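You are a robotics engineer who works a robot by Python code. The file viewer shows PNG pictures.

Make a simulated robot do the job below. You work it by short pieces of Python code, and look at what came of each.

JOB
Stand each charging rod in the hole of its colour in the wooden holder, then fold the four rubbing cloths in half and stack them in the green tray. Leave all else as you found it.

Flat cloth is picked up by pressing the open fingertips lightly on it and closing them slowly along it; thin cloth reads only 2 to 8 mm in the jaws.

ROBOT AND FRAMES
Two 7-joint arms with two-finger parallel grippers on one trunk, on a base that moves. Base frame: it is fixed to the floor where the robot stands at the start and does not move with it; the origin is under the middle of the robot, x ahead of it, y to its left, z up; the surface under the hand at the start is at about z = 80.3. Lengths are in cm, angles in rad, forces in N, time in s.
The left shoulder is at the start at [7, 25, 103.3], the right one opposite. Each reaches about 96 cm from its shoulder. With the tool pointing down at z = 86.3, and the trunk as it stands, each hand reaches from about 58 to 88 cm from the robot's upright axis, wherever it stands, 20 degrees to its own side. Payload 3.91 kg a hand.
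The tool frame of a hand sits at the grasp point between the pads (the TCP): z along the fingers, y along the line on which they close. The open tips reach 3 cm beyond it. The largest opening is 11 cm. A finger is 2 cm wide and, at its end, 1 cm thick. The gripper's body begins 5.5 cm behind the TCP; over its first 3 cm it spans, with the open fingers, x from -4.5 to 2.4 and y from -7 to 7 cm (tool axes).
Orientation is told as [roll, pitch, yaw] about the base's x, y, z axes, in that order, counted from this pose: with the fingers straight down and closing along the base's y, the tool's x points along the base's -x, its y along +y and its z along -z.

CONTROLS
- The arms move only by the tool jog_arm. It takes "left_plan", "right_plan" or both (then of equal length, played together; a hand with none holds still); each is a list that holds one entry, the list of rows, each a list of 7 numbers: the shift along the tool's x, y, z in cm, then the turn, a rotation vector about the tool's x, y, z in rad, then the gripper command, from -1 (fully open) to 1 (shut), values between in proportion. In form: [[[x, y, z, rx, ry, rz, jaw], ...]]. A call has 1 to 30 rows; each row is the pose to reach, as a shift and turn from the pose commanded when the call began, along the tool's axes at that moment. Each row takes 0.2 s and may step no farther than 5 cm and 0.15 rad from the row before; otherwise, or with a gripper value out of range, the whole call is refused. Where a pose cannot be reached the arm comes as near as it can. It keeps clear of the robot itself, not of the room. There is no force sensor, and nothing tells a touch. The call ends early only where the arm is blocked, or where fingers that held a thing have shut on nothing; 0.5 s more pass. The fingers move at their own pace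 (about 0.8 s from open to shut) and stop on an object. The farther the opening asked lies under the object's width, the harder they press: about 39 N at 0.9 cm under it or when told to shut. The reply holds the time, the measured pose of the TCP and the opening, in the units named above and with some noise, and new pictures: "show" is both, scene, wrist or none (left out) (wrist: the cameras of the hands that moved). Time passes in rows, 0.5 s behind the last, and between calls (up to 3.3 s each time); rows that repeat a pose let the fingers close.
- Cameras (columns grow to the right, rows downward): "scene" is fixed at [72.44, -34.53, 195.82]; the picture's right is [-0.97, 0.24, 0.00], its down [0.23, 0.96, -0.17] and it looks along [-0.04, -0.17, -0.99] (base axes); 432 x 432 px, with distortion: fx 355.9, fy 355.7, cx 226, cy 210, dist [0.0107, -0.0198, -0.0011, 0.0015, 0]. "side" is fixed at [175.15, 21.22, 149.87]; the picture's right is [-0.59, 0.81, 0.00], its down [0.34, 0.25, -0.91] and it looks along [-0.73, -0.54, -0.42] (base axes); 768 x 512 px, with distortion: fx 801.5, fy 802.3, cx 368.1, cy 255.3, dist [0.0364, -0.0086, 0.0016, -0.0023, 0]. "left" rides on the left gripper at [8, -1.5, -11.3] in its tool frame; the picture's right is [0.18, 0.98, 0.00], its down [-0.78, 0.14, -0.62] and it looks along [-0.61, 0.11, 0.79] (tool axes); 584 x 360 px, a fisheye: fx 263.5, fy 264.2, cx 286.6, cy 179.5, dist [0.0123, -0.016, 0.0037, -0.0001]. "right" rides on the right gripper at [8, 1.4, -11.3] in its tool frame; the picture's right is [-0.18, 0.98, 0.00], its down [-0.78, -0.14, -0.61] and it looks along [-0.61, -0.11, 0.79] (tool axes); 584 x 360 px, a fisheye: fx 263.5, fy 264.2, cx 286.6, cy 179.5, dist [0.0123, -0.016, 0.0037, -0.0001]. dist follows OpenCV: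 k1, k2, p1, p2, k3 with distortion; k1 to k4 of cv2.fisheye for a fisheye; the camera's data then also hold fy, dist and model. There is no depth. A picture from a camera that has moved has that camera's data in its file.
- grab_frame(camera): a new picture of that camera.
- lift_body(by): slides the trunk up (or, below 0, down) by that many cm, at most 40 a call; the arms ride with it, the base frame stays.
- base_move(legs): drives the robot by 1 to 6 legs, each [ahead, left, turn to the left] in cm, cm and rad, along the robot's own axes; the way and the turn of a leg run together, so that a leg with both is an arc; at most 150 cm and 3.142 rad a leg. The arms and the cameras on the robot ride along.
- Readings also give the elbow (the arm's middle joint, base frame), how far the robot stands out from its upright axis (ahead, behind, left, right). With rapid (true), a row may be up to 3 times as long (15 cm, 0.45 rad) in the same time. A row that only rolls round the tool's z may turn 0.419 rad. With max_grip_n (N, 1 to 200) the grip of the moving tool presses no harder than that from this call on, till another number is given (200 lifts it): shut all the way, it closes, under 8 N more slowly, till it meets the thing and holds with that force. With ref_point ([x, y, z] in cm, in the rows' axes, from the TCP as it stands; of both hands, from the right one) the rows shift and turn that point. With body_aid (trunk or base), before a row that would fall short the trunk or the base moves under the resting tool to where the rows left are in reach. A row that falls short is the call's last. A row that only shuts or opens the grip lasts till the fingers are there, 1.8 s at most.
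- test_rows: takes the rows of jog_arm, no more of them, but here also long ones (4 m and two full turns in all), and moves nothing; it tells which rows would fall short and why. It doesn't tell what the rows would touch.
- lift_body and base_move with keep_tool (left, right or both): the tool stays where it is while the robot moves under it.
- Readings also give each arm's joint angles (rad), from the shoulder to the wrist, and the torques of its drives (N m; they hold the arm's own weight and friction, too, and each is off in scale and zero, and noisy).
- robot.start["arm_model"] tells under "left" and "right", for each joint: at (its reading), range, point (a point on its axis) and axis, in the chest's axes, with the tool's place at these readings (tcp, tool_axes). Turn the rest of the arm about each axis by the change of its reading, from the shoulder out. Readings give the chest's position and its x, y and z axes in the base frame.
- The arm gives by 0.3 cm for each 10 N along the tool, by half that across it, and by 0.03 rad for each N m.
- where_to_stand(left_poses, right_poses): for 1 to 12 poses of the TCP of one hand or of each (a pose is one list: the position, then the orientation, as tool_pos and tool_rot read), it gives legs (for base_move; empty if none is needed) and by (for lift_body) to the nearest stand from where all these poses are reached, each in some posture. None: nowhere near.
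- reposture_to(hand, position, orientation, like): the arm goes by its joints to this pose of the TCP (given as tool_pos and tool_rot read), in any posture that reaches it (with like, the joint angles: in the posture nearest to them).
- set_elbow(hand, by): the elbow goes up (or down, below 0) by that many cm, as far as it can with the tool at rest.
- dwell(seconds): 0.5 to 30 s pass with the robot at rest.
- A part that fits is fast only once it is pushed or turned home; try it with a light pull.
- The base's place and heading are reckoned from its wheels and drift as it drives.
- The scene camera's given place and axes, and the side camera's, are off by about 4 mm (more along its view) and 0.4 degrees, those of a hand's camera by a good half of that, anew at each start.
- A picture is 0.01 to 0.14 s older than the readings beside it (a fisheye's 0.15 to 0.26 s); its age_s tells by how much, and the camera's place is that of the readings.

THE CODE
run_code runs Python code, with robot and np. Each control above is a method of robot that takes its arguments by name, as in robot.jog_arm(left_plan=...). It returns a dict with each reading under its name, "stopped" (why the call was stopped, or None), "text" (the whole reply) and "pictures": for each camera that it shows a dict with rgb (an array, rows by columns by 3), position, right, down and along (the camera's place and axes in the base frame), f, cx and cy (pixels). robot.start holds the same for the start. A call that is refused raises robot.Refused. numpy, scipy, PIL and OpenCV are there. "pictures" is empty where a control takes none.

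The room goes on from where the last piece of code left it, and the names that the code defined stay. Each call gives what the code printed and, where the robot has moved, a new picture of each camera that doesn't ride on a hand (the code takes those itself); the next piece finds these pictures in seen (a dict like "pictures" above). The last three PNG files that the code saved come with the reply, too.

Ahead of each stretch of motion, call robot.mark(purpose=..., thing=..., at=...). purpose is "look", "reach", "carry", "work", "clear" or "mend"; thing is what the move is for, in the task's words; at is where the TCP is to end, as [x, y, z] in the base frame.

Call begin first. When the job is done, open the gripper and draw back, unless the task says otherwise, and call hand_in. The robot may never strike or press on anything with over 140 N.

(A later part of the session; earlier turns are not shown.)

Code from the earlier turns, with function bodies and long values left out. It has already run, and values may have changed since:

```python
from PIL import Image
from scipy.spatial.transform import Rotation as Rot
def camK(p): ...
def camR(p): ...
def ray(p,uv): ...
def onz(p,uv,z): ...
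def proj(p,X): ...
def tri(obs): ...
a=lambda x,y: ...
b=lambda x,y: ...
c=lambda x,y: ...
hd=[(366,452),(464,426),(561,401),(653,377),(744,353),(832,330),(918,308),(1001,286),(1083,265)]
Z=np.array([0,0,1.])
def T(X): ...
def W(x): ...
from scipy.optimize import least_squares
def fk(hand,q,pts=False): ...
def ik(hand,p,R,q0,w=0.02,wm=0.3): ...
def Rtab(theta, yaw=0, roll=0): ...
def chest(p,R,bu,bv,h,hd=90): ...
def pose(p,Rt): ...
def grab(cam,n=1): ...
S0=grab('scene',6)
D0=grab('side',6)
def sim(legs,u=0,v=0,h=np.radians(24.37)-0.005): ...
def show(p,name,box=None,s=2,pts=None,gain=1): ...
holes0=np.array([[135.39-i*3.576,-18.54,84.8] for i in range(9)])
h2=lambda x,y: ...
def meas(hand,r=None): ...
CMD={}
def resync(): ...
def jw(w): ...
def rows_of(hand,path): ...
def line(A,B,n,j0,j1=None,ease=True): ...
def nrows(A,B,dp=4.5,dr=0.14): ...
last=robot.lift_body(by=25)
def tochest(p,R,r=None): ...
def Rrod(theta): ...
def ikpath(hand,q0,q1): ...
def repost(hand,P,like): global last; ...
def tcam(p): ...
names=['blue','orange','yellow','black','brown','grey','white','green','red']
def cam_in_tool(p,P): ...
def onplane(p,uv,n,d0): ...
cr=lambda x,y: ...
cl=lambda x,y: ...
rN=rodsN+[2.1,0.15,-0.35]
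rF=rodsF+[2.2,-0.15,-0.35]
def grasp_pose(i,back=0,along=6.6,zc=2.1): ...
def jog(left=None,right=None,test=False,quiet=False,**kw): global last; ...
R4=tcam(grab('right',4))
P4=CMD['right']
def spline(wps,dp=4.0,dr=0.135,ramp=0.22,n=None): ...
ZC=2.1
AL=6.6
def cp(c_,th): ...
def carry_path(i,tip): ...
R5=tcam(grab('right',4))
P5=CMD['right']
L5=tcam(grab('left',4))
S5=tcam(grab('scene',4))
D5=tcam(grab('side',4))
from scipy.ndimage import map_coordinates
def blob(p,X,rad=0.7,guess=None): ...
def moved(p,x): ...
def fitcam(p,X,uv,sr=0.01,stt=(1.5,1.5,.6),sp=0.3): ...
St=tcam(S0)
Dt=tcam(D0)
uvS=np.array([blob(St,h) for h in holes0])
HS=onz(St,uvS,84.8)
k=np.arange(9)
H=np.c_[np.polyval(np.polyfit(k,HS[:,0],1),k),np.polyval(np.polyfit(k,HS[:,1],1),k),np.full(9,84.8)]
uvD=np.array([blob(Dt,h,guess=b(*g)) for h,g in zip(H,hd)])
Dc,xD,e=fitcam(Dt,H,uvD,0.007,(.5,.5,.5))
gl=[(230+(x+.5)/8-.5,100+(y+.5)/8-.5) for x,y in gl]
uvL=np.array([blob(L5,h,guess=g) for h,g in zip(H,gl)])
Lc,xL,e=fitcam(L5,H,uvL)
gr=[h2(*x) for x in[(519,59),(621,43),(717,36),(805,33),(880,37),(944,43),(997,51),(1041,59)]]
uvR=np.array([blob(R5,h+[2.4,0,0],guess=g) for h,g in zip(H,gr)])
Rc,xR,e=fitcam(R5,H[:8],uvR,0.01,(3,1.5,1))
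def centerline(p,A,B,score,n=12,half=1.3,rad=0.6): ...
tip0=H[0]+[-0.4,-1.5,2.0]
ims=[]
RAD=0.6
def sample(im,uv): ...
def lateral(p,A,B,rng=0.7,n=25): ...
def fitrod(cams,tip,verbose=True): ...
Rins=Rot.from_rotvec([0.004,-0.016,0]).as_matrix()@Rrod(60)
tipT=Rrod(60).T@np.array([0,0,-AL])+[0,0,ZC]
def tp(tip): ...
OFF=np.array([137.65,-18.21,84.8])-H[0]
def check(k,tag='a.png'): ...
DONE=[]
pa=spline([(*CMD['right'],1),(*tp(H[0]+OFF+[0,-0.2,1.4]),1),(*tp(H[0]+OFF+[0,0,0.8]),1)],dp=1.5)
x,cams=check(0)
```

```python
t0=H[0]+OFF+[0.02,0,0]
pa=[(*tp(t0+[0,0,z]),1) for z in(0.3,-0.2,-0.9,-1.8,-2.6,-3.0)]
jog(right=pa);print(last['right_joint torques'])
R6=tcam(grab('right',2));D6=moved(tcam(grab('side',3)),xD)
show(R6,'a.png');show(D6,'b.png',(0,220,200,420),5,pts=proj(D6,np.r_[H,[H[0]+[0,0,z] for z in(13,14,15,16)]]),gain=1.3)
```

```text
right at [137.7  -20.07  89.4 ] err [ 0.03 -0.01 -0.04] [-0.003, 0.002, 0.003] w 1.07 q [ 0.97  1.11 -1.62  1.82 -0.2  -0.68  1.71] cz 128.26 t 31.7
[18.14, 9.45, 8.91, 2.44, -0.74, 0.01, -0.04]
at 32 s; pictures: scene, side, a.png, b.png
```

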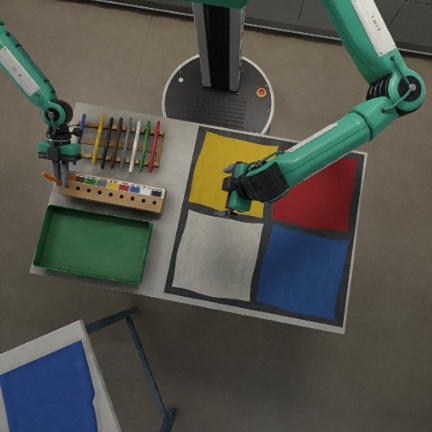

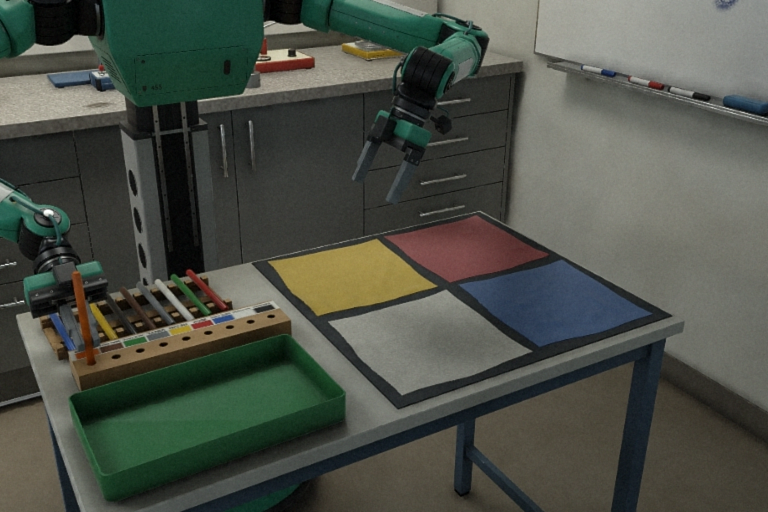

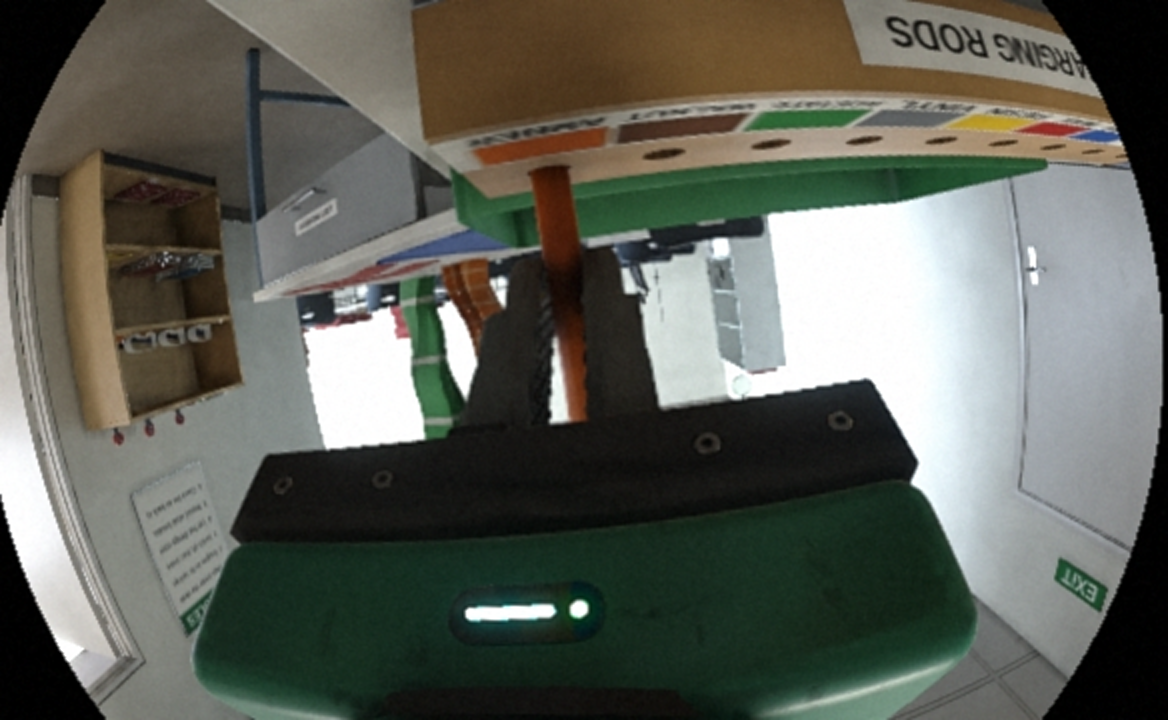

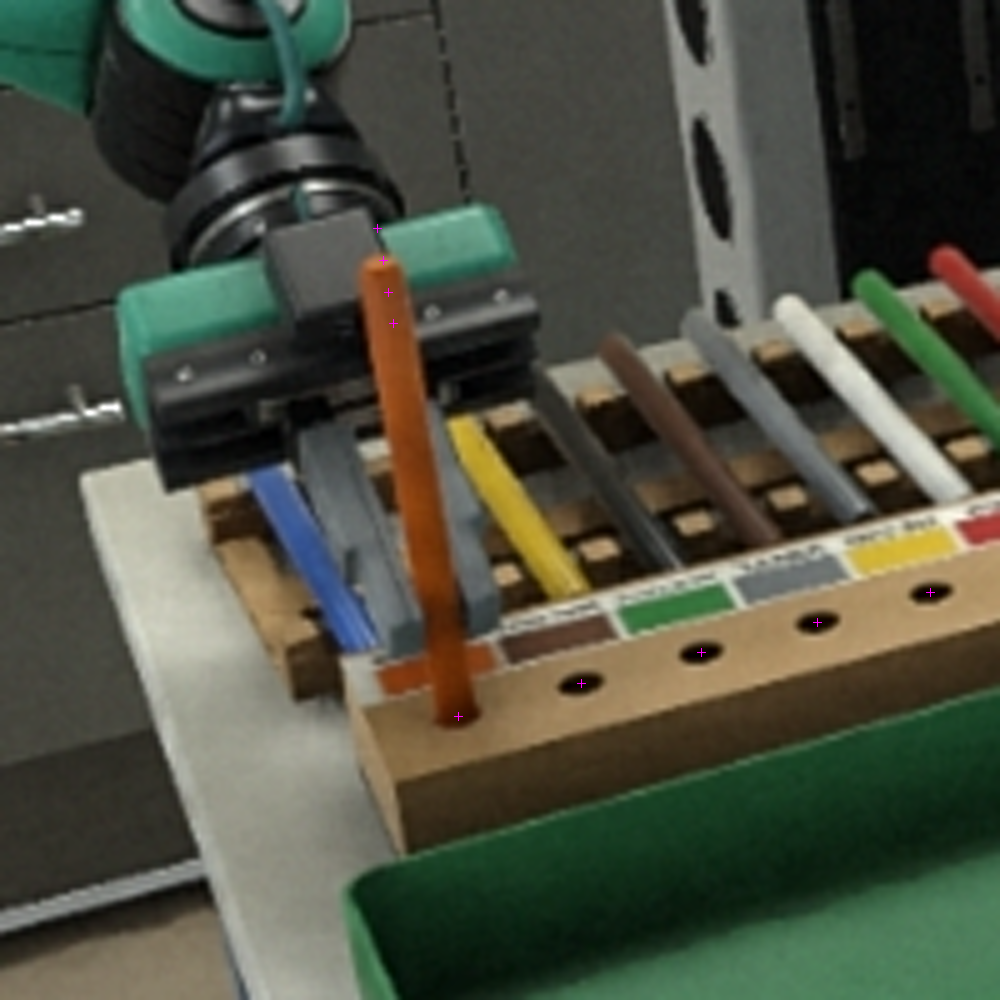

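```python
J22=jw(2.2)
def pre_pose(i,up=3.3):
    G=grasp_pose(i);return (G[0]+[0,0,up],G[1])
def return_path(i):
    A=CMD['right'];c0=A[0]+A[1][:,2]*ZC;Pe=pre_pose(i);ce=Pe[0]+Pe[1][:,2]*ZC;du=ce[0]-c0[0]
    w=[(*A,J22),(A[0]+[0.2,-3.6,0.9],A[1],J22),(*cp([c0[0]+0.35*du,-29,90],32),J22),(*cp([c0[0]+0.9*du,ce[1]+1.2,89],-12),J22),(*Pe,J22)]
    return spline(w)
def clearance(pa):
    pts=np.array([[x,y,z] for x in(-4.5,2.4) for y in(-7,7) for z in(-5.5,-11)]);mn=[];lo=[]
    for p,R,j in pa:
        X=p+pts@R.T;wc=p-R[:,2]*19
        mn.append(min(-18.8-X[:,1].max(),np.hypot(-18.2-wc[1],max(0,wc[2]-99.5))-6.1))
        lo.append((p+np.array([[10.5,1.4,-9],[10.5,1.4,-13]])@R.T)[:,2].min())
    return round(min(mn),1),round(min(lo),1)
# camera bias from the held rod
dT=Rrod(-30).T@(Rrod(0)@np.array([-1.,0,0]))
R4T=cam_in_tool(R4,P4);c_=np.array([0,0,ZC])
for s0,s1 in((-6,-4),(-4,-2)): print(lateral(R4T,c_+dT*s0,c_+dT*s1))
order=[1,4,7,5,2,8,0,6,3]
robot.mark(purpose='clear',thing='orange charging rod',at=W(CMD['right'][0]+[0,-3.6,0.9]).tolist())
jog(right=[(*CMD['right'],J22)]);DONE=[0]
pa=return_path(4);print(len(pa),clearance(pa))
robot.mark(purpose='reach',thing='brown charging rod',at=W(grasp_pose(4)[0]).tolist())
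jog(right=pa)
Rp=tcam(grab('right',2));D7=moved(tcam(grab('side',3)),xD)
show(Rp,'a.png',pts=proj(Rp,np.r_[rN,rF]));show(D7,'b.png',(0,220,200,420),5,pts=proj(D7,np.r_[H,[H[0]+[0,0,z] for z in(13,14,15,16)]]),gain=1.3)
d=(rF[4]-rN[4])/np.linalg.norm(rF[4]-rN[4])
for s0,s1 in((0.6,2.6),(2.6,4.6),(4.6,6)): print(lateral(Rp,rN[4]+d*s0,rN[4]+d*s1))
```

```text
(array([-0.04,  1.  ,  0.08]), np.float64(-0.1799999999999995), np.float64(6.1883830246222296))
(array([-0.04,  1.  ,  0.08]), np.float64(-0.1799999999999995), np.float64(4.420597929863333))
right at [137.66 -20.08  89.39] err [-0.01 -0.02 -0.05] [-0.003, 0.003, 0.003] w 2.17 q [ 0.97  1.11 -1.62  1.82 -0.2  -0.69  1.71] cz 128.26 t 32.3
15 (np.float64(4.6), np.float64(85.2))
right at [126.33 -37.38  87.59] err [ 0.02 -0.04  0.02] [-0.004, 0.002, -0.001] w 2.17 q [ 1.26  0.79 -1.77  1.7   1.7  -1.51  0.85] cz 128.27 t 36.1
(array([-1.  , -0.06, -0.07]), np.float64(-0.11999999999999944), np.float64(9.956980956110668))
(array([-1.  , -0.06, -0.07]), np.float64(-0.5599999999999998), np.float64(3.657907940334713))
(array([-1.  , -0.06, -0.07]), np.float64(-0.13999999999999946), np.float64(3.533665028614028))
at 36 s; pictures: scene, side, a.png, b.png
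```

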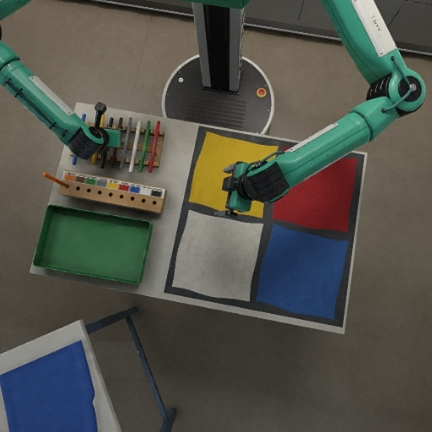

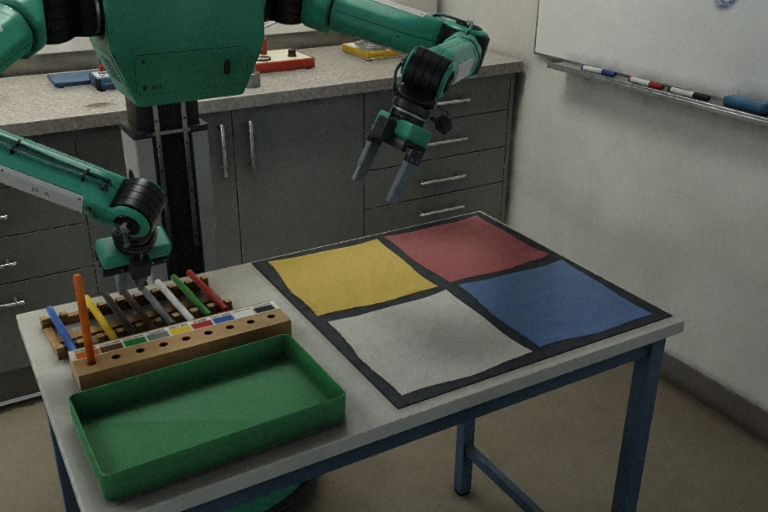

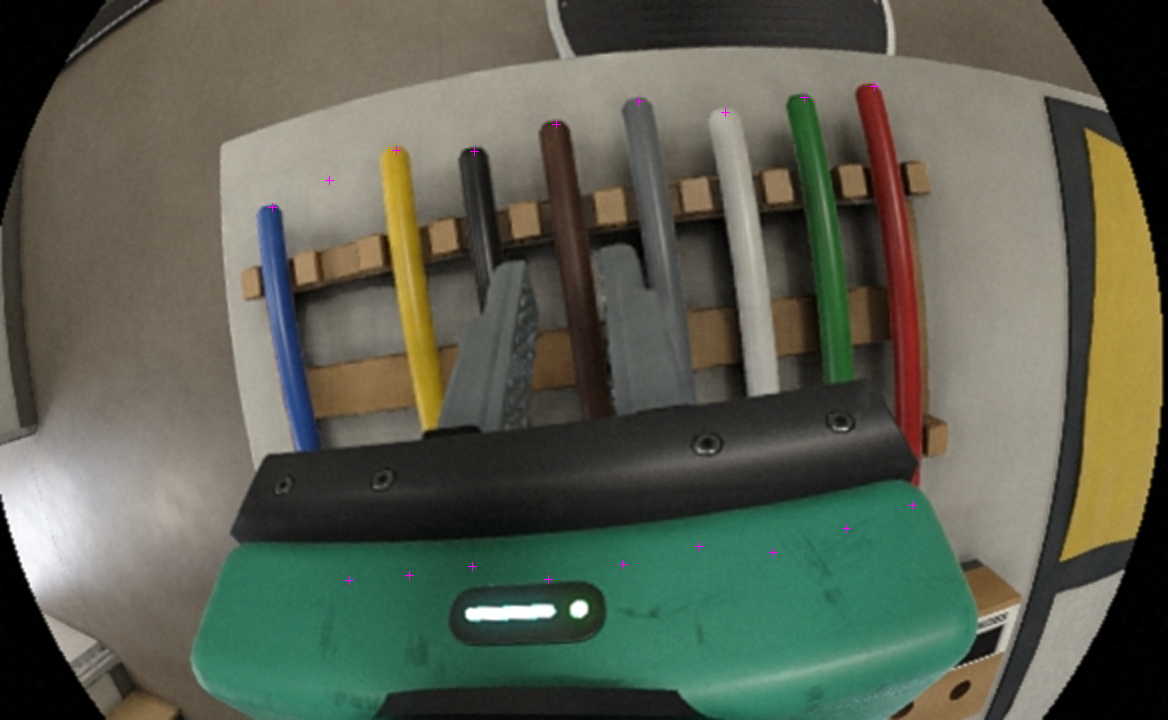

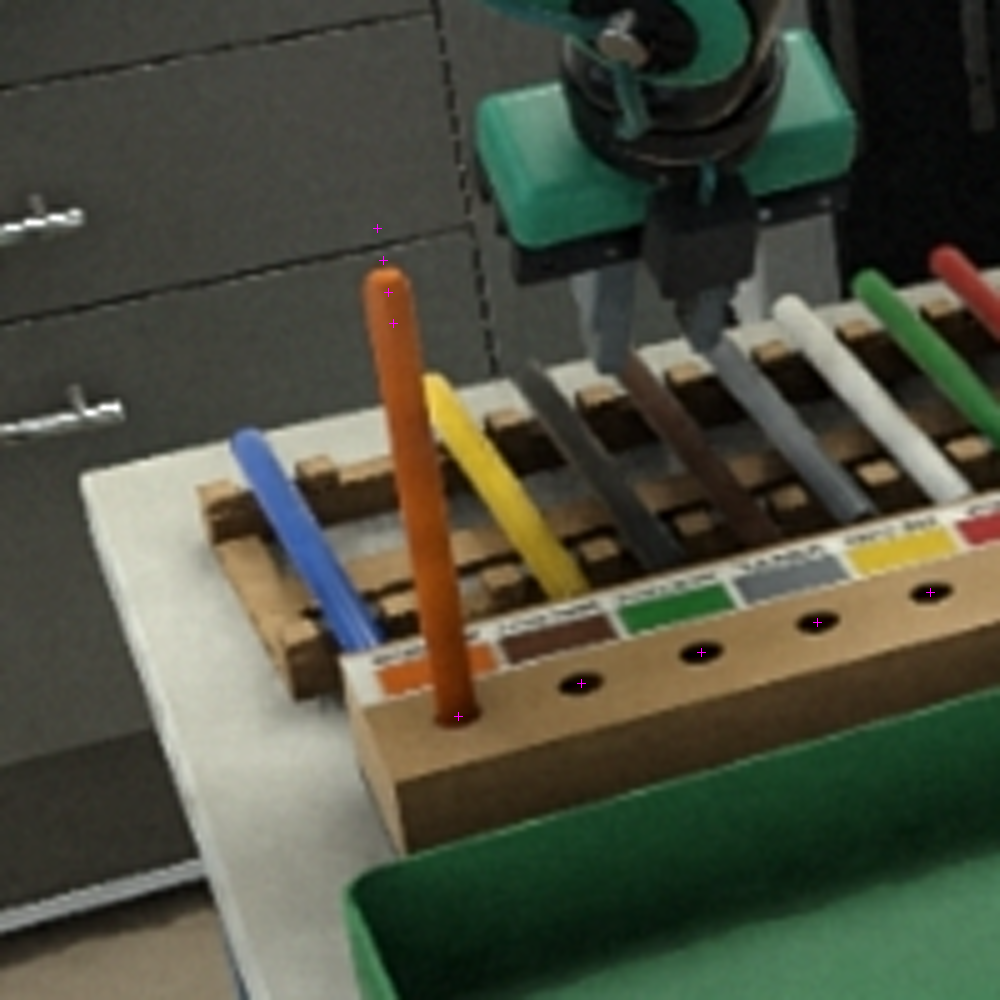

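```python
def carry_path(k):
    G=CMD['right'];c0=G[0]+G[1][:,2]*ZC;E=tp(H[k]+OFF+[0,0,0.9]);ce=E[0]+E[1][:,2]*ZC
    du=ce[0]-c0[0]
    w=[(*G,1),(*cp(c0+[0,0,2.8],-29),1),(*cp([c0[0]+0.35*du,c0[1]+0.5,90.5],-5),1),(*cp([c0[0]+0.85*du,-32,93.4],32),1),(*cp([ce[0]+0.2,-24.5,93.8],56),1),(E[0]+[0.05,-1.4,0.8],E[1],1),(*E,1)]
    return spline(w)
def pick_carry(k,du=0.):
    i=order[k];G=grasp_pose(i);G=(G[0]+[du,0,0],G[1])
    A=CMD['right']
    jog(right=[(A[0]*(1-s)+G[0]*s,G[1],J22) for s in(.3,.7,.93,1)]+[(*G,1.)],max_grip_n=20)
    w=last['right_gripper_width']
    assert 0.9<w<1.35,w
    robot.mark(purpose='carry',thing=names[i]+' charging rod',at=W(tp(H[k]+OFF+[0,0,-3.1])[0]).tolist())
    jog(right=carry_path(k))
    assert 0.9<last['right_gripper_width']<1.35
    return check(k)
x,cams=pick_carry(1,-0.05)
```

```text
right at [126.26 -37.38  84.3 ] err [-0.   -0.05  0.03] [-0.001, 0.003, -0.001] w 1.07 q [ 1.22  0.76 -1.81  1.64  1.67 -1.46  0.82] cz 128.26 t 38.0
right at [134.04 -20.06  93.3 ] err [-0.03  0.   -0.04] [-0.006, -0.002, -0.003] w 1.07 q [ 1.09  1.09 -1.69  1.92 -0.08 -0.8   1.64] cz 128.31 t 41.6
   R refit [ 0.07 -0.21  0.15] 0.28 S holes [ 0.   -0.01] L holes px [-0.07  0.08]
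   res R-0.00 R+0.00 D+0.03 D-0.04 D+0.02 L+0.04 L+0.05 S-0.23 S-0.09 S+0.00
   tip-hole [-0.04 -0.33] lean [0.006, 0.022]
at 42 s; pictures: scene, side, a.png
```

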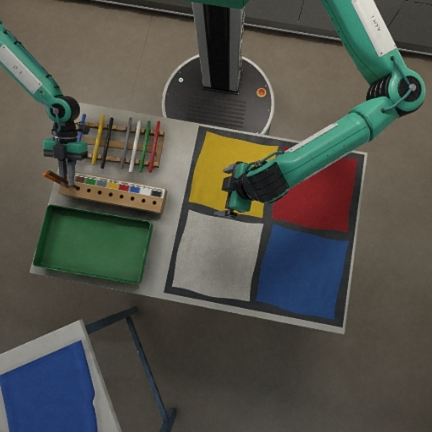

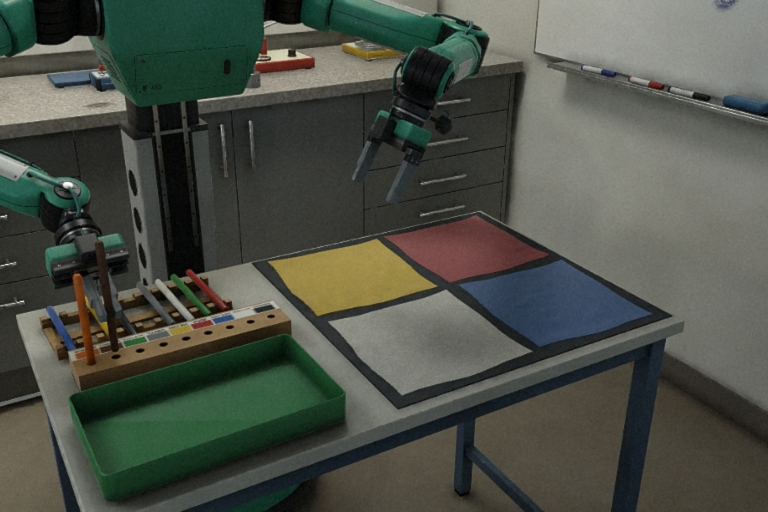

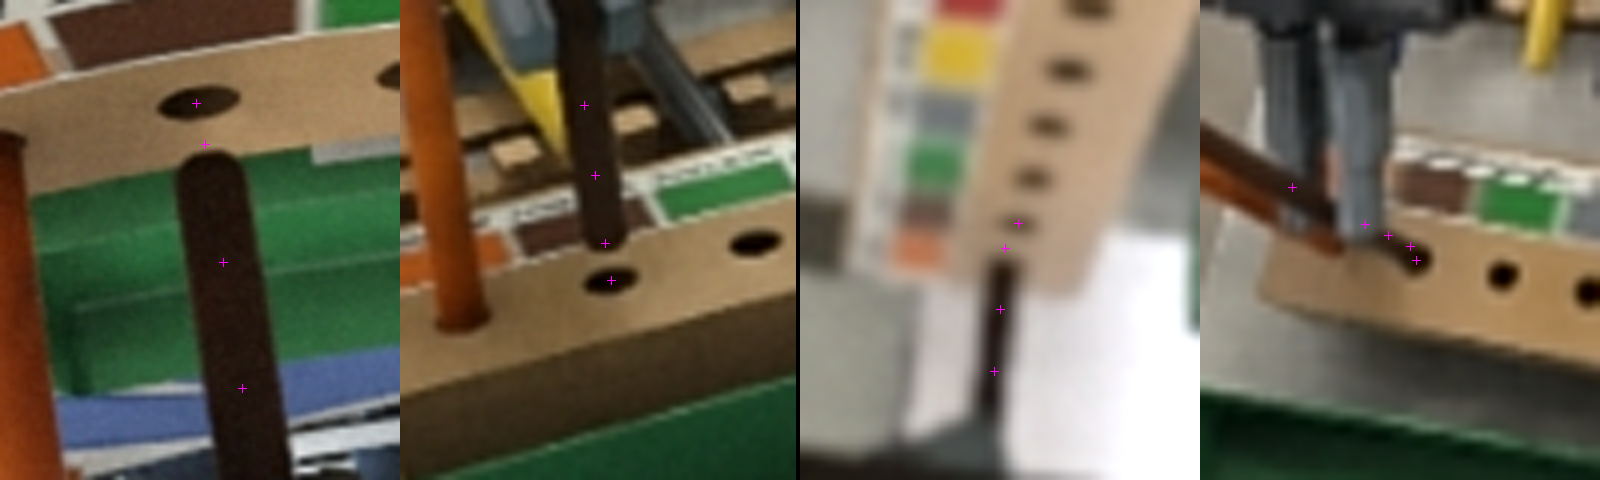

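```python
L_=moved(tcam(grab('left',8)),xL);S_=tcam(grab('scene',8));D_=moved(tcam(grab('side',8)),xD);R_=cams['R']
def outline(p,base,top,n=8):
    base=np.array(base,float);top=np.array(top,float);d=top-base;nn=np.cross(d,(base+top)/2-p['position']);nn/=np.linalg.norm(nn)
    s=np.linspace(0,1,n)[:,None];return np.r_[base+s*d+nn*RAD,base+s*d-nn*RAD]
ims=[]
for p,s,wd,off in((L_,20,(15,20),(0,10)),(S_,16,(25,25),(-15,-8))):
    pts=proj(p,np.r_[outline(p,H[1]+[0,0,.9],H[1]+[0,0,18.9],14),H[:3]]);c0=proj(p,H[1])+off
    q=dict(p);q['rgb']=(255*(p['rgbf']/255)**0.6).astype(np.uint8)
    ims.append(show(q,None,(int(c0[0])-wd[0],int(c0[1])-wd[1],int(c0[0])+wd[0],int(c0[1])+wd[1]),s,pts))
Image.fromarray(np.hstack(ims)).save('a.png')
ims=[]
for p,s,wd,off in((R_,14,(20,20),(0,10)),(D_,20,(14,14),(0,-4))):
    pts=proj(p,np.r_[outline(p,H[1]+[0,0,.9],H[1]+[0,0,18.9],19),H[:3],[H[1]+[0,0,.9]]]);c0=proj(p,H[1])+off
    q=dict(p);q['rgb']=(255*(p['rgbf']/255)**0.6).astype(np.uint8)
    ims.append(show(q,None,(int(c0[0])-wd[0],int(c0[1])-wd[1],int(c0[0])+wd[0],int(c0[1])+wd[1]),s,pts))
Image.fromarray(np.hstack(ims)).save('b.png')
print(L_['position'],proj(L_,[H[0]+[0,0,z] for z in(0,2,4)]),proj(L_,[H[1]+[0,0,z] for z in(0,2,4,6)]))
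```

```text
[ 71.7  -23.33 110.3 ] [[275.22 188.67]
 [274.44 195.84]
 [273.65 203.16]] [[276.86 183.48]
 [276.06 190.95]
 [275.24 198.6 ]
 [274.41 206.42]]
at 42 s; pictures: a.png, b.png
```

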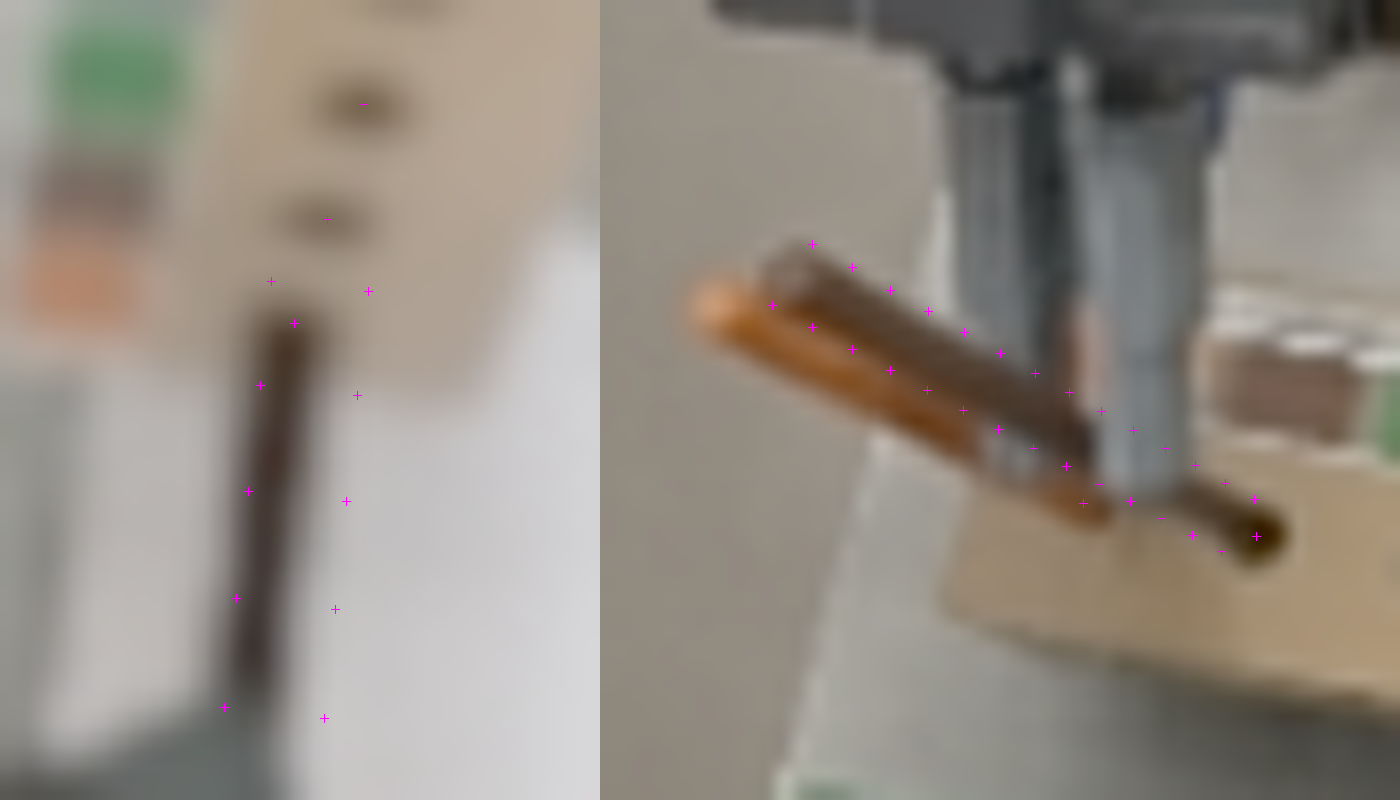

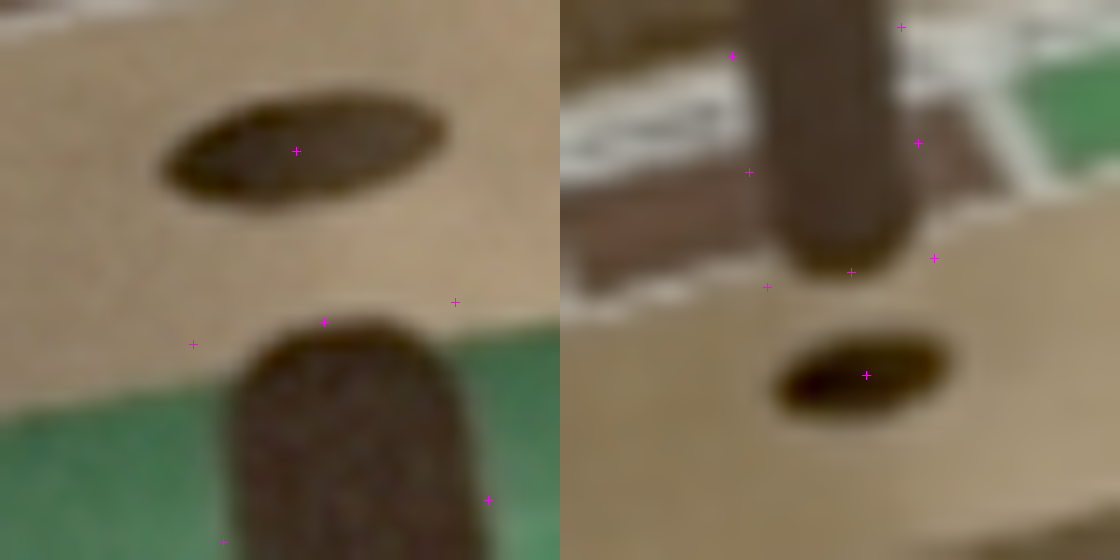

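```python
from scipy.ndimage import gaussian_filter1d
def tipedge(p,tip,rng=0.55):
    tip=np.array(tip,float);los=tip-p['position'];los/=np.linalg.norm(los);nn=np.cross(Z,los);nn/=np.linalg.norm(nn);up=np.cross(los,nn);up*=np.sign(up[2])
    o=np.arange(-rng-.2,rng+.2,0.01);X=tip+o[None,:,None]*up+np.linspace(-.2,.2,7)[:,None,None]*nn
    col=sample(p['rgbf'],proj(p,X.reshape(-1,3)).reshape(7,len(o),2)).mean(0)
    pxcm=np.linalg.norm(tip-p['position'])/p['f']
    g=np.linalg.norm(gaussian_filter1d(col,0.6*pxcm/0.01,axis=0,order=1),axis=1);g[np.abs(o)>rng]=0
    return up,o[np.argmax(g)]
def tipvz(Rk,Dk,tip,rng=0.35):
    A=[];bb=[]
    for p in(Rk,Dk):
        up,o=tipedge(p,tip,rng);e=np.arccos(up[2]);hh=0.25*np.sin(e)+0.35*(1-np.cos(e));A.append(up[1:]);bb.append(o+hh)
    return np.linalg.solve(A,bb),bb
print('orange',tipvz(Rc,moved(D5,xD),H[0]+[-0.41,-1.58,2.05]))
print('brown',tipvz(R_,D_,H[1]+[-0.04,0,1.0]))
for p,base in((L_,H[1]),(Lc,H[0]+[-.41,-1.58,1.5])):
    for z in(1.6,2.5,3.5):
        o=np.arange(-1.5,1.51,0.25);v=sample(p['rgbf'],proj(p,base+np.c_[0*o,o,0*o+z]));print(z,v.mean(1).round(0))
```

```text
orange (array([-0.18, -0.04]), [np.float64(-0.10160904003694228), np.float64(0.05668535989468165)])
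brown (array([-0.01,  0.03]), [np.float64(0.02758860952718989), np.float64(0.031099836173172912)])
1.6 [108. 102.  87.  61.  38.  33.  50.  77. 101. 115. 119. 121. 121.]
2.5 [130. 122.  98.  63.  32.  27.  57. 100. 133. 145. 146. 147. 150.]
3.5 [144. 137. 111.  67.  32.  29.  58. 102. 138. 156. 159. 160. 161.]
1.6 [106. 107. 109. 102.  81.  57.  50.  72. 114. 146. 158. 158. 158.]
2.5 [104. 105. 112. 108.  87.  63.  58.  79. 114. 145. 161. 164. 164.]
3.5 [104.  97.  95.  95.  85.  68.  63.  84. 122. 153. 166. 167. 166.]
at 42 s; pictures: none, as the robot has not moved
```

```python
def Lprof(k,tipz,n=4):
    L_=moved(tcam(grab('left',n)),xL);free=[j for j in range(k+1,9)][:4]
    sh=np.mean([blob(L_,H[j])-proj(L_,H[j]) for j in free],0) if free else np.zeros(2)
    o=np.arange(-1.5,1.51,0.25)
    v=np.mean([sample(L_['rgbf'],proj(L_,H[k]+np.c_[0*o,o,0*o+z])+sh) for z in tipz+np.array([1.2,1.7,2.2])],0)
    print('   L shift',sh,'\n',v.T.round(0));return L_
t0=H[1]+OFF+[0.04,0.2,0]
jog(right=[(*tp(t0+[0,0,z]),1) for z in(0.5,0.3)])
L_=Lprof(1,0.5)
x,cams=check(1)
print(tipvz(cams['R'],cams['D'],H[1]+[0,0,.4],0.25))
```

```text
right at [134.13 -19.86  92.76] err [ 0.02 -0.    0.02] [-0.004, -0.002, -0.003] w 1.07 q [ 1.08  1.08 -1.68  1.9  -0.1  -0.8   1.65] cz 128.31 t 42.2
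   L shift [ 0.07 -0.05] 
 [[139. 136. 125. 101.  70.  45.  32.  27.  45.  88. 128. 147. 153.]
 [126. 122. 109.  81.  48.  25.  16.  16.  37.  79. 119. 138. 143.]
 [116. 111.  98.  71.  39.  18.  10.  11.  32.  73. 112. 131. 136.]]
   R refit [-0.01  0.02  0.17] 0.16 S holes [ 0.   -0.01] L holes px [ 0.12 -0.06]
   res R-0.00 R-0.01 D-0.05 D-0.03 D+0.01 L+0.01 L+0.04 S-0.11 S-0.08 S+0.01
   tip-hole [-0.02  0.05] lean [0.01, 0.01]
(array([0.32, 0.14]), [np.float64(0.2516566132145477), np.float64(-0.03729563846840395)])
at 42 s; pictures: scene, side, a.png
```

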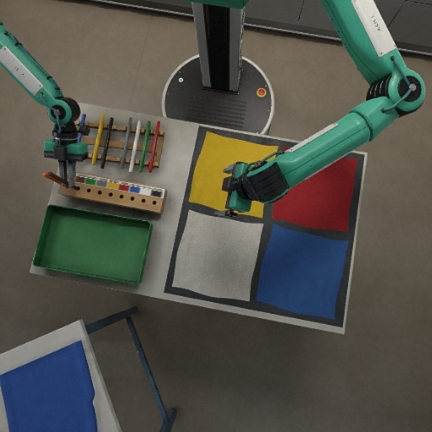

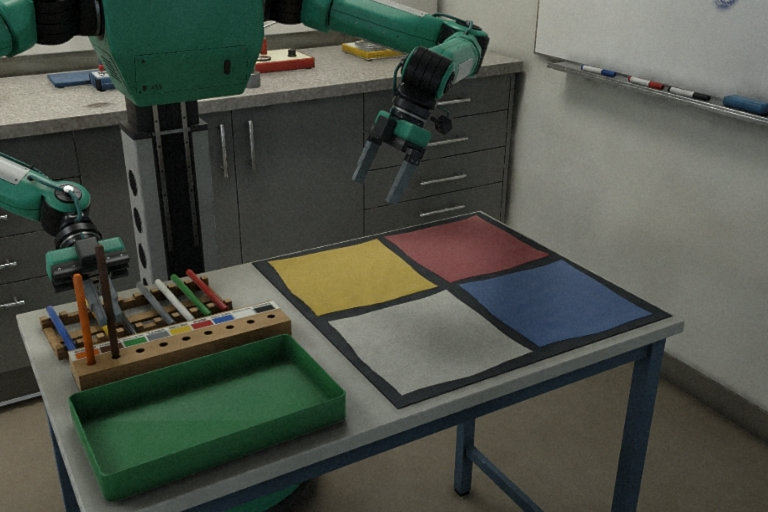

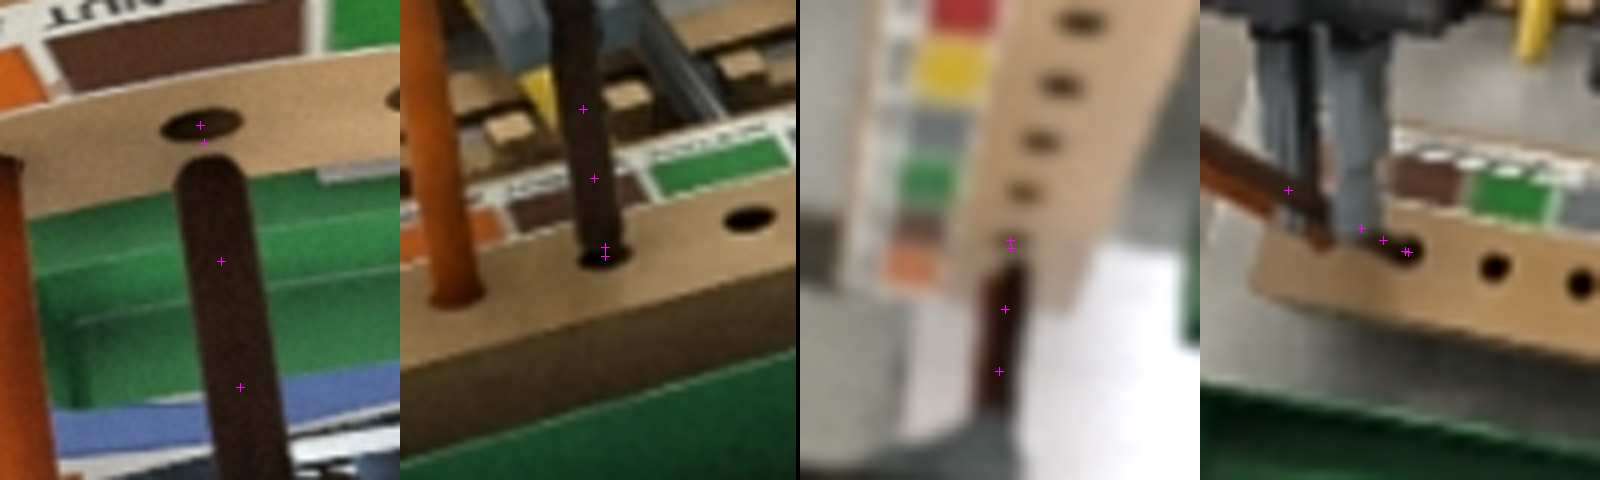

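```python
t0=H[1]+OFF+[0.05,0.08,0]
jog(right=[(*tp(t0+[0,0,z]),1) for z in(0.0,-0.5,-1.3,-2.2,-2.9,-3.2)]);print(last['right_joint torques'])
def verify(k,tag='b.png'):
    R_=tcam(grab('right',1));D_=moved(tcam(grab('side',3)),xD);S_=tcam(grab('scene',3))
    free=list(range(k+2,9))
    if free: print('   holder shift S',(onz(S_,[blob(S_,H[j]) for j in free],84.8).reshape(-1,3)-H[free]).mean(0)[:2],'D px',np.mean([blob(D_,H[j])-proj(D_,H[j]) for j in free],0))
    c0=proj(D_,H[k]+[0,0,7])
    i1=show(D_,None,(int(c0[0])-50,int(c0[1])-70,int(c0[0])+50,int(c0[1])+70),4,proj(D_,np.r_[H,[H[k]+[0,0,z] for z in(14,15,16)]]),1.3)
    i2=show(R_,None,(210,30,350,170),4,None,1.3)
    Image.fromarray(np.hstack([i1,i2])).save(tag)
verify(1)
```

```text
right at [134.13 -20.01  89.24] err [ 0.01 -0.03 -0.  ] [-0.004, -0.002, -0.001] w 1.07 q [ 1.03  1.04 -1.7   1.84 -0.18 -0.78  1.72] cz 128.28 t 43.8
[18.39, 7.81, 9.31, 2.08, -0.71, -0.03, -0.13]
   holder shift S [ 0.   -0.01] D px [ 0.1 -0. ]
at 44 s; pictures: scene, side, b.png
```

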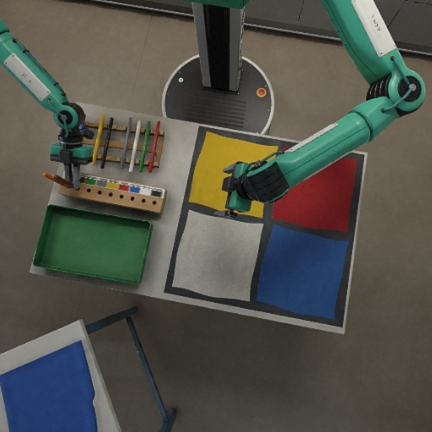

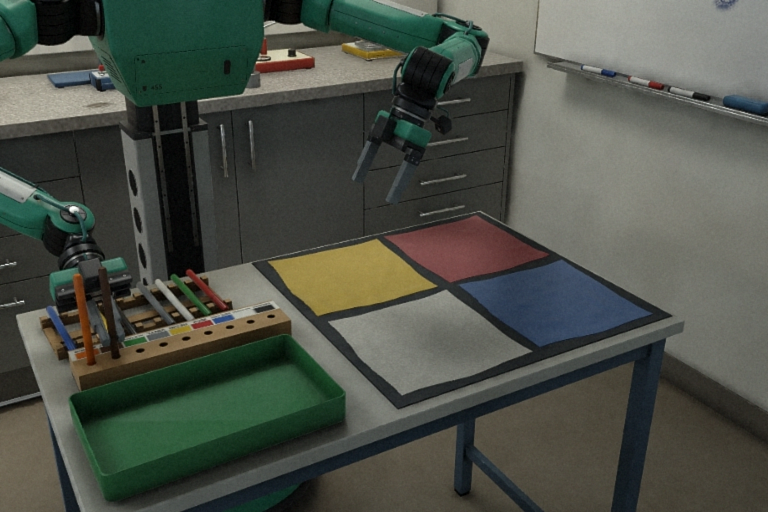

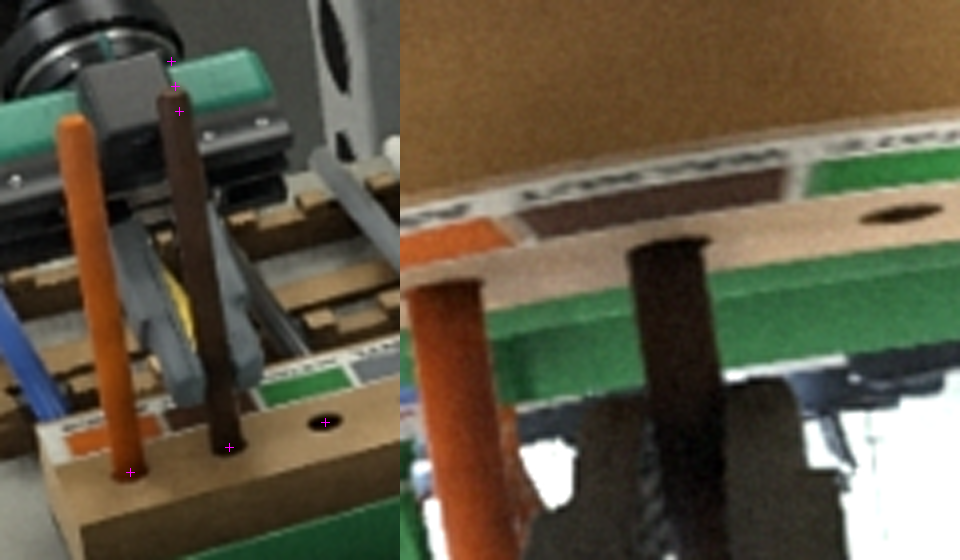

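```python
def release_next(k):
    robot.mark(purpose='clear',thing=names[order[k]]+' charging rod',at=W(CMD['right'][0]+[0,-3.6,0.9]).tolist())
    jog(right=[(*CMD['right'],J22)],quiet=True);DONE.append(k)
    i=order[k+1];pa=return_path(i)
    robot.mark(purpose='reach',thing=names[i]+' charging rod',at=W(grasp_pose(i)[0]).tolist())
    jog(right=pa)
    Rp=tcam(grab('right',2));d=(rF[i]-rN[i])/np.linalg.norm(rF[i]-rN[i])
    res=[lateral(Rp,rN[i]+d*s0,rN[i]+d*s1,0.6) for s0,s1 in((0.6,2.4),(2.4,4.6),(4.6,6))]
    os_=np.array([r_[1] for r_ in res]);print('   lateral',os_,[round(r_[2],1) for r_ in res])
    show(Rp,'c.png',(150,20,450,220),2,pts=proj(Rp,np.r_[rN,rF]))
    du=-(np.median(os_)+0.18)
    assert abs(du)<0.35,du
    return du
OFF=OFF+[0.05,0.06,0]
du=release_next(1)
x,cams=pick_carry(2,du)
print(tipvz(cams['R'],cams['D'],H[2]+[0,0,1.05],0.3))
```

```text
right at [116.8  -37.93  87.46] err [ 0.01  0.02 -0.11] [0.001, 0.002, 0.002] w 2.17 q [ 1.23  0.61 -1.74  1.68  1.69 -1.5   1.01] cz 128.31 t 48.8
   lateral [-0.04 -0.5  -0.06] [np.float64(8.2), np.float64(3.1), np.float64(2.8)]
right at [116.65 -37.9   84.21] err [-0.01  0.04 -0.06] [-0.003, -0.0, 0.001] w 1.07 q [ 1.18  0.58 -1.75  1.62  1.66 -1.48  0.98] cz 128.32 t 50.8
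right at [130.56 -19.98  93.23] err [ 0.02  0.03 -0.11] [-0.005, -0.004, 0.003] w 1.07 q [ 1.11  1.02 -1.71  1.93 -0.07 -0.88  1.65] cz 128.25 t 54.5
   R refit [ 0.12 -0.01  0.04] 0.24 S holes [ 0.   -0.01] L holes px [ 0.12 -0.03]
   res R+0.00 R+0.00 D+0.06 D-0.05 D+0.03 L+0.00 L+0.12 S-0.07 S-0.13 S+0.01
   tip-hole [ 0.12 -0.15] lean [0.004, 0.024]
(array([ 0.06, -0.12]), [np.float64(-0.08491418021972469), np.float64(-0.13001203846186865)])
at 54 s; pictures: scene, side, c.png, a.png
```

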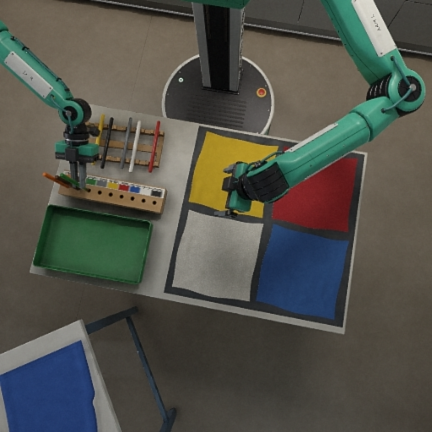

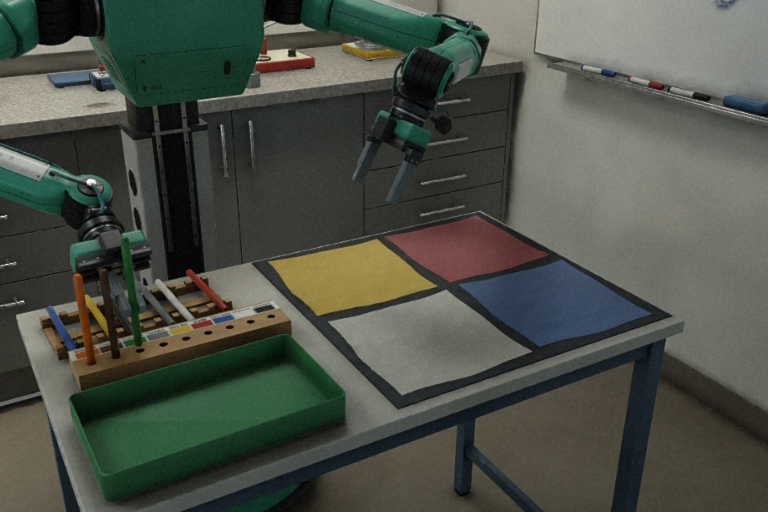

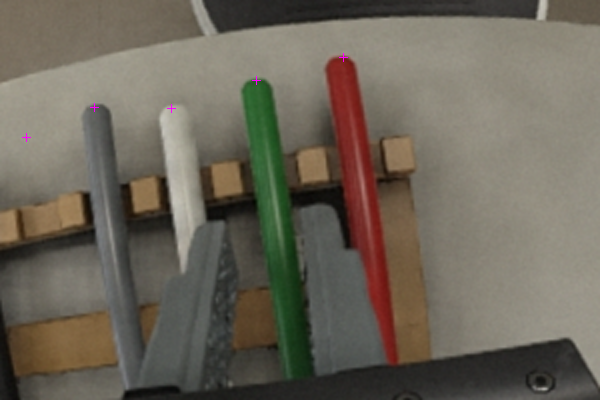

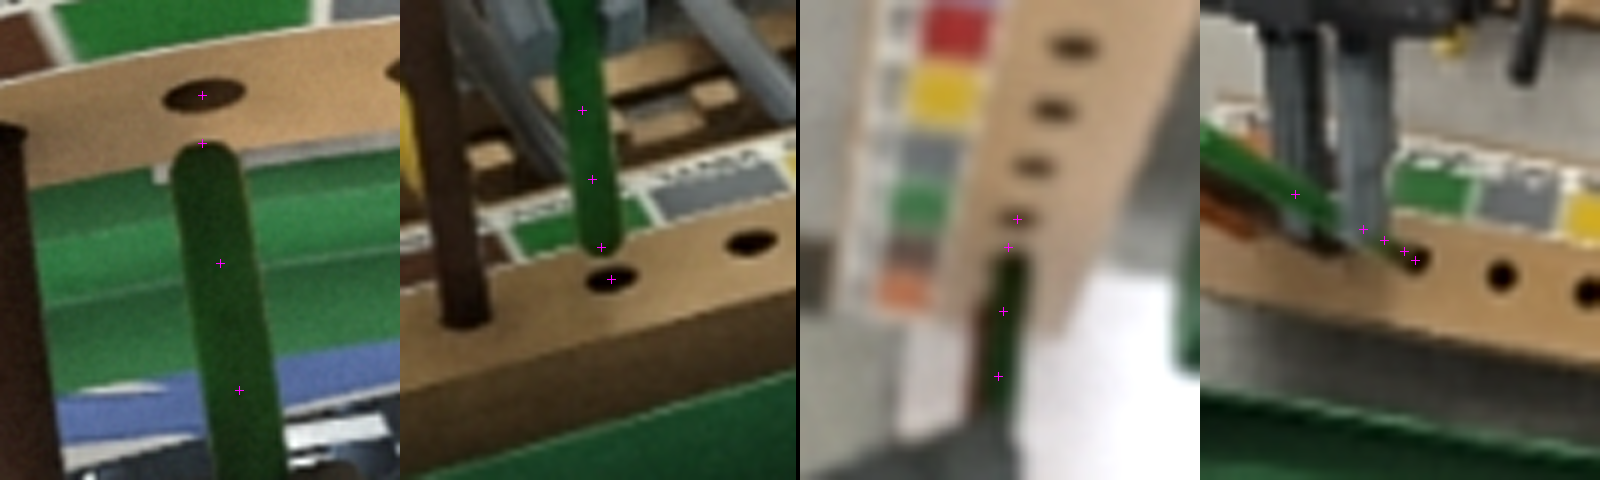

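```python
def insert(k,du,dv,depth=3.15):
    global OFF
    OFF=OFF+[du,dv,0];t0=H[k]+OFF
    jog(right=[(*tp(t0+[0,0,z]),1) for z in(0.5,0.1,-0.45,-1.3,-2.2,-2.9,-depth)]);print('  ',last['right_joint torques'])
    verify(k)
insert(2,-0.11,0)
```

```text
right at [130.42 -20.02  89.27] err [-0.01 -0.01 -0.02] [-0.005, -0.004, 0.005] w 1.07 q [ 1.05  0.98 -1.72  1.85 -0.17 -0.86  1.72] cz 128.21 t 57.0
   [20.33, 7.22, 9.09, 3.14, -0.68, 0.05, -0.19]
   holder shift S [ 0.   -0.01] D px [ 0.12 -0.02]
at 57 s; pictures: scene, side, b.png
```

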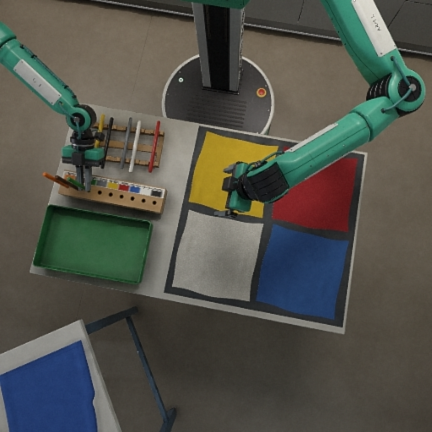

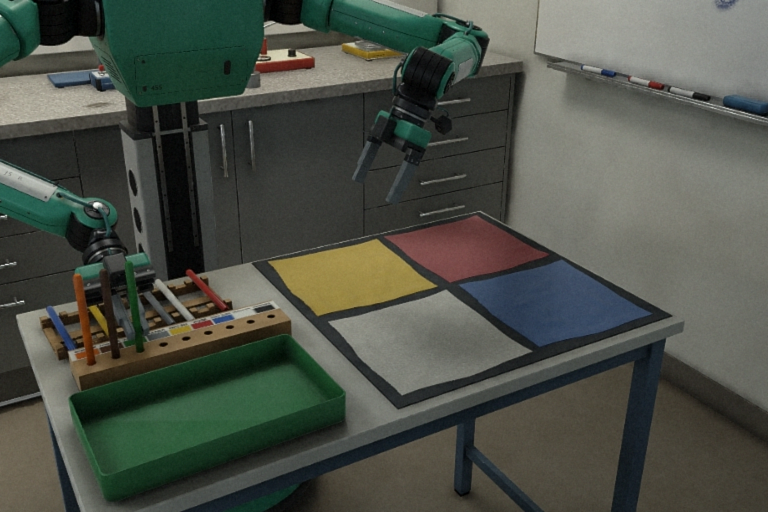

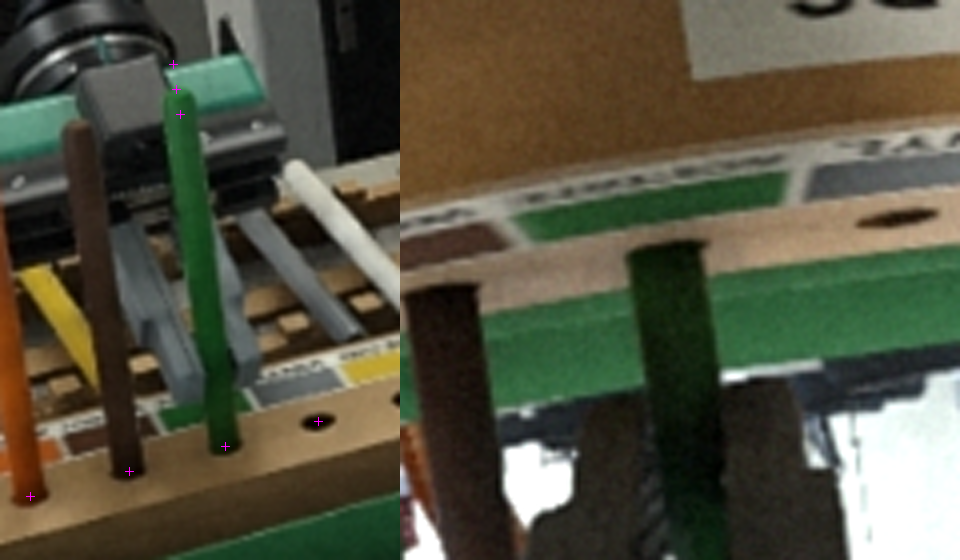

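```python
du=release_next(2)
x,cams=pick_carry(3,du)
print(tipvz(cams['R'],cams['D'],H[3]+[0,0,1.0],0.3))
```

```text
right at [123.15 -38.01  87.58] err [-0.02 -0.07  0.01] [-0.002, 0.002, 0.001] w 2.17 q [ 1.28  0.73 -1.81  1.71  1.71 -1.48  0.91] cz 128.31 t 61.2
   lateral [-0.08 -0.52 -0.1 ] [np.float64(5.5), np.float64(3.5), np.float64(4.4)]
right at [123.03 -37.97  84.29] err [-0.06 -0.03  0.02] [0.001, -0.003, 0.001] w 1.07 q [ 1.23  0.7  -1.82  1.66  1.68 -1.45  0.89] cz 128.31 t 63.3
right at [126.88 -20.02  93.28] err [ 0.03 -0.01 -0.06] [0.001, 0.004, 0.001] w 1.07 q [ 1.15  0.94 -1.76  1.93 -0.08 -0.96  1.69] cz 128.35 t 67.0
   R refit [0.11 0.   0.06] 0.1 S holes [ 0.   -0.01] L holes px [-0.03  0.05]
   res R-0.01 R-0.01 D-0.03 D-0.01 D+0.01 L+0.00 L+0.21 S-0.23 S-0.11 S-0.02
   tip-hole [-0.09 -0.2 ] lean [0.021, 0.043]
(array([0.09, 0.  ]), [np.float64(0.03572774571628809), np.float64(-0.04102504865865253)])
at 67 s; pictures: scene, side, c.png, a.png
```

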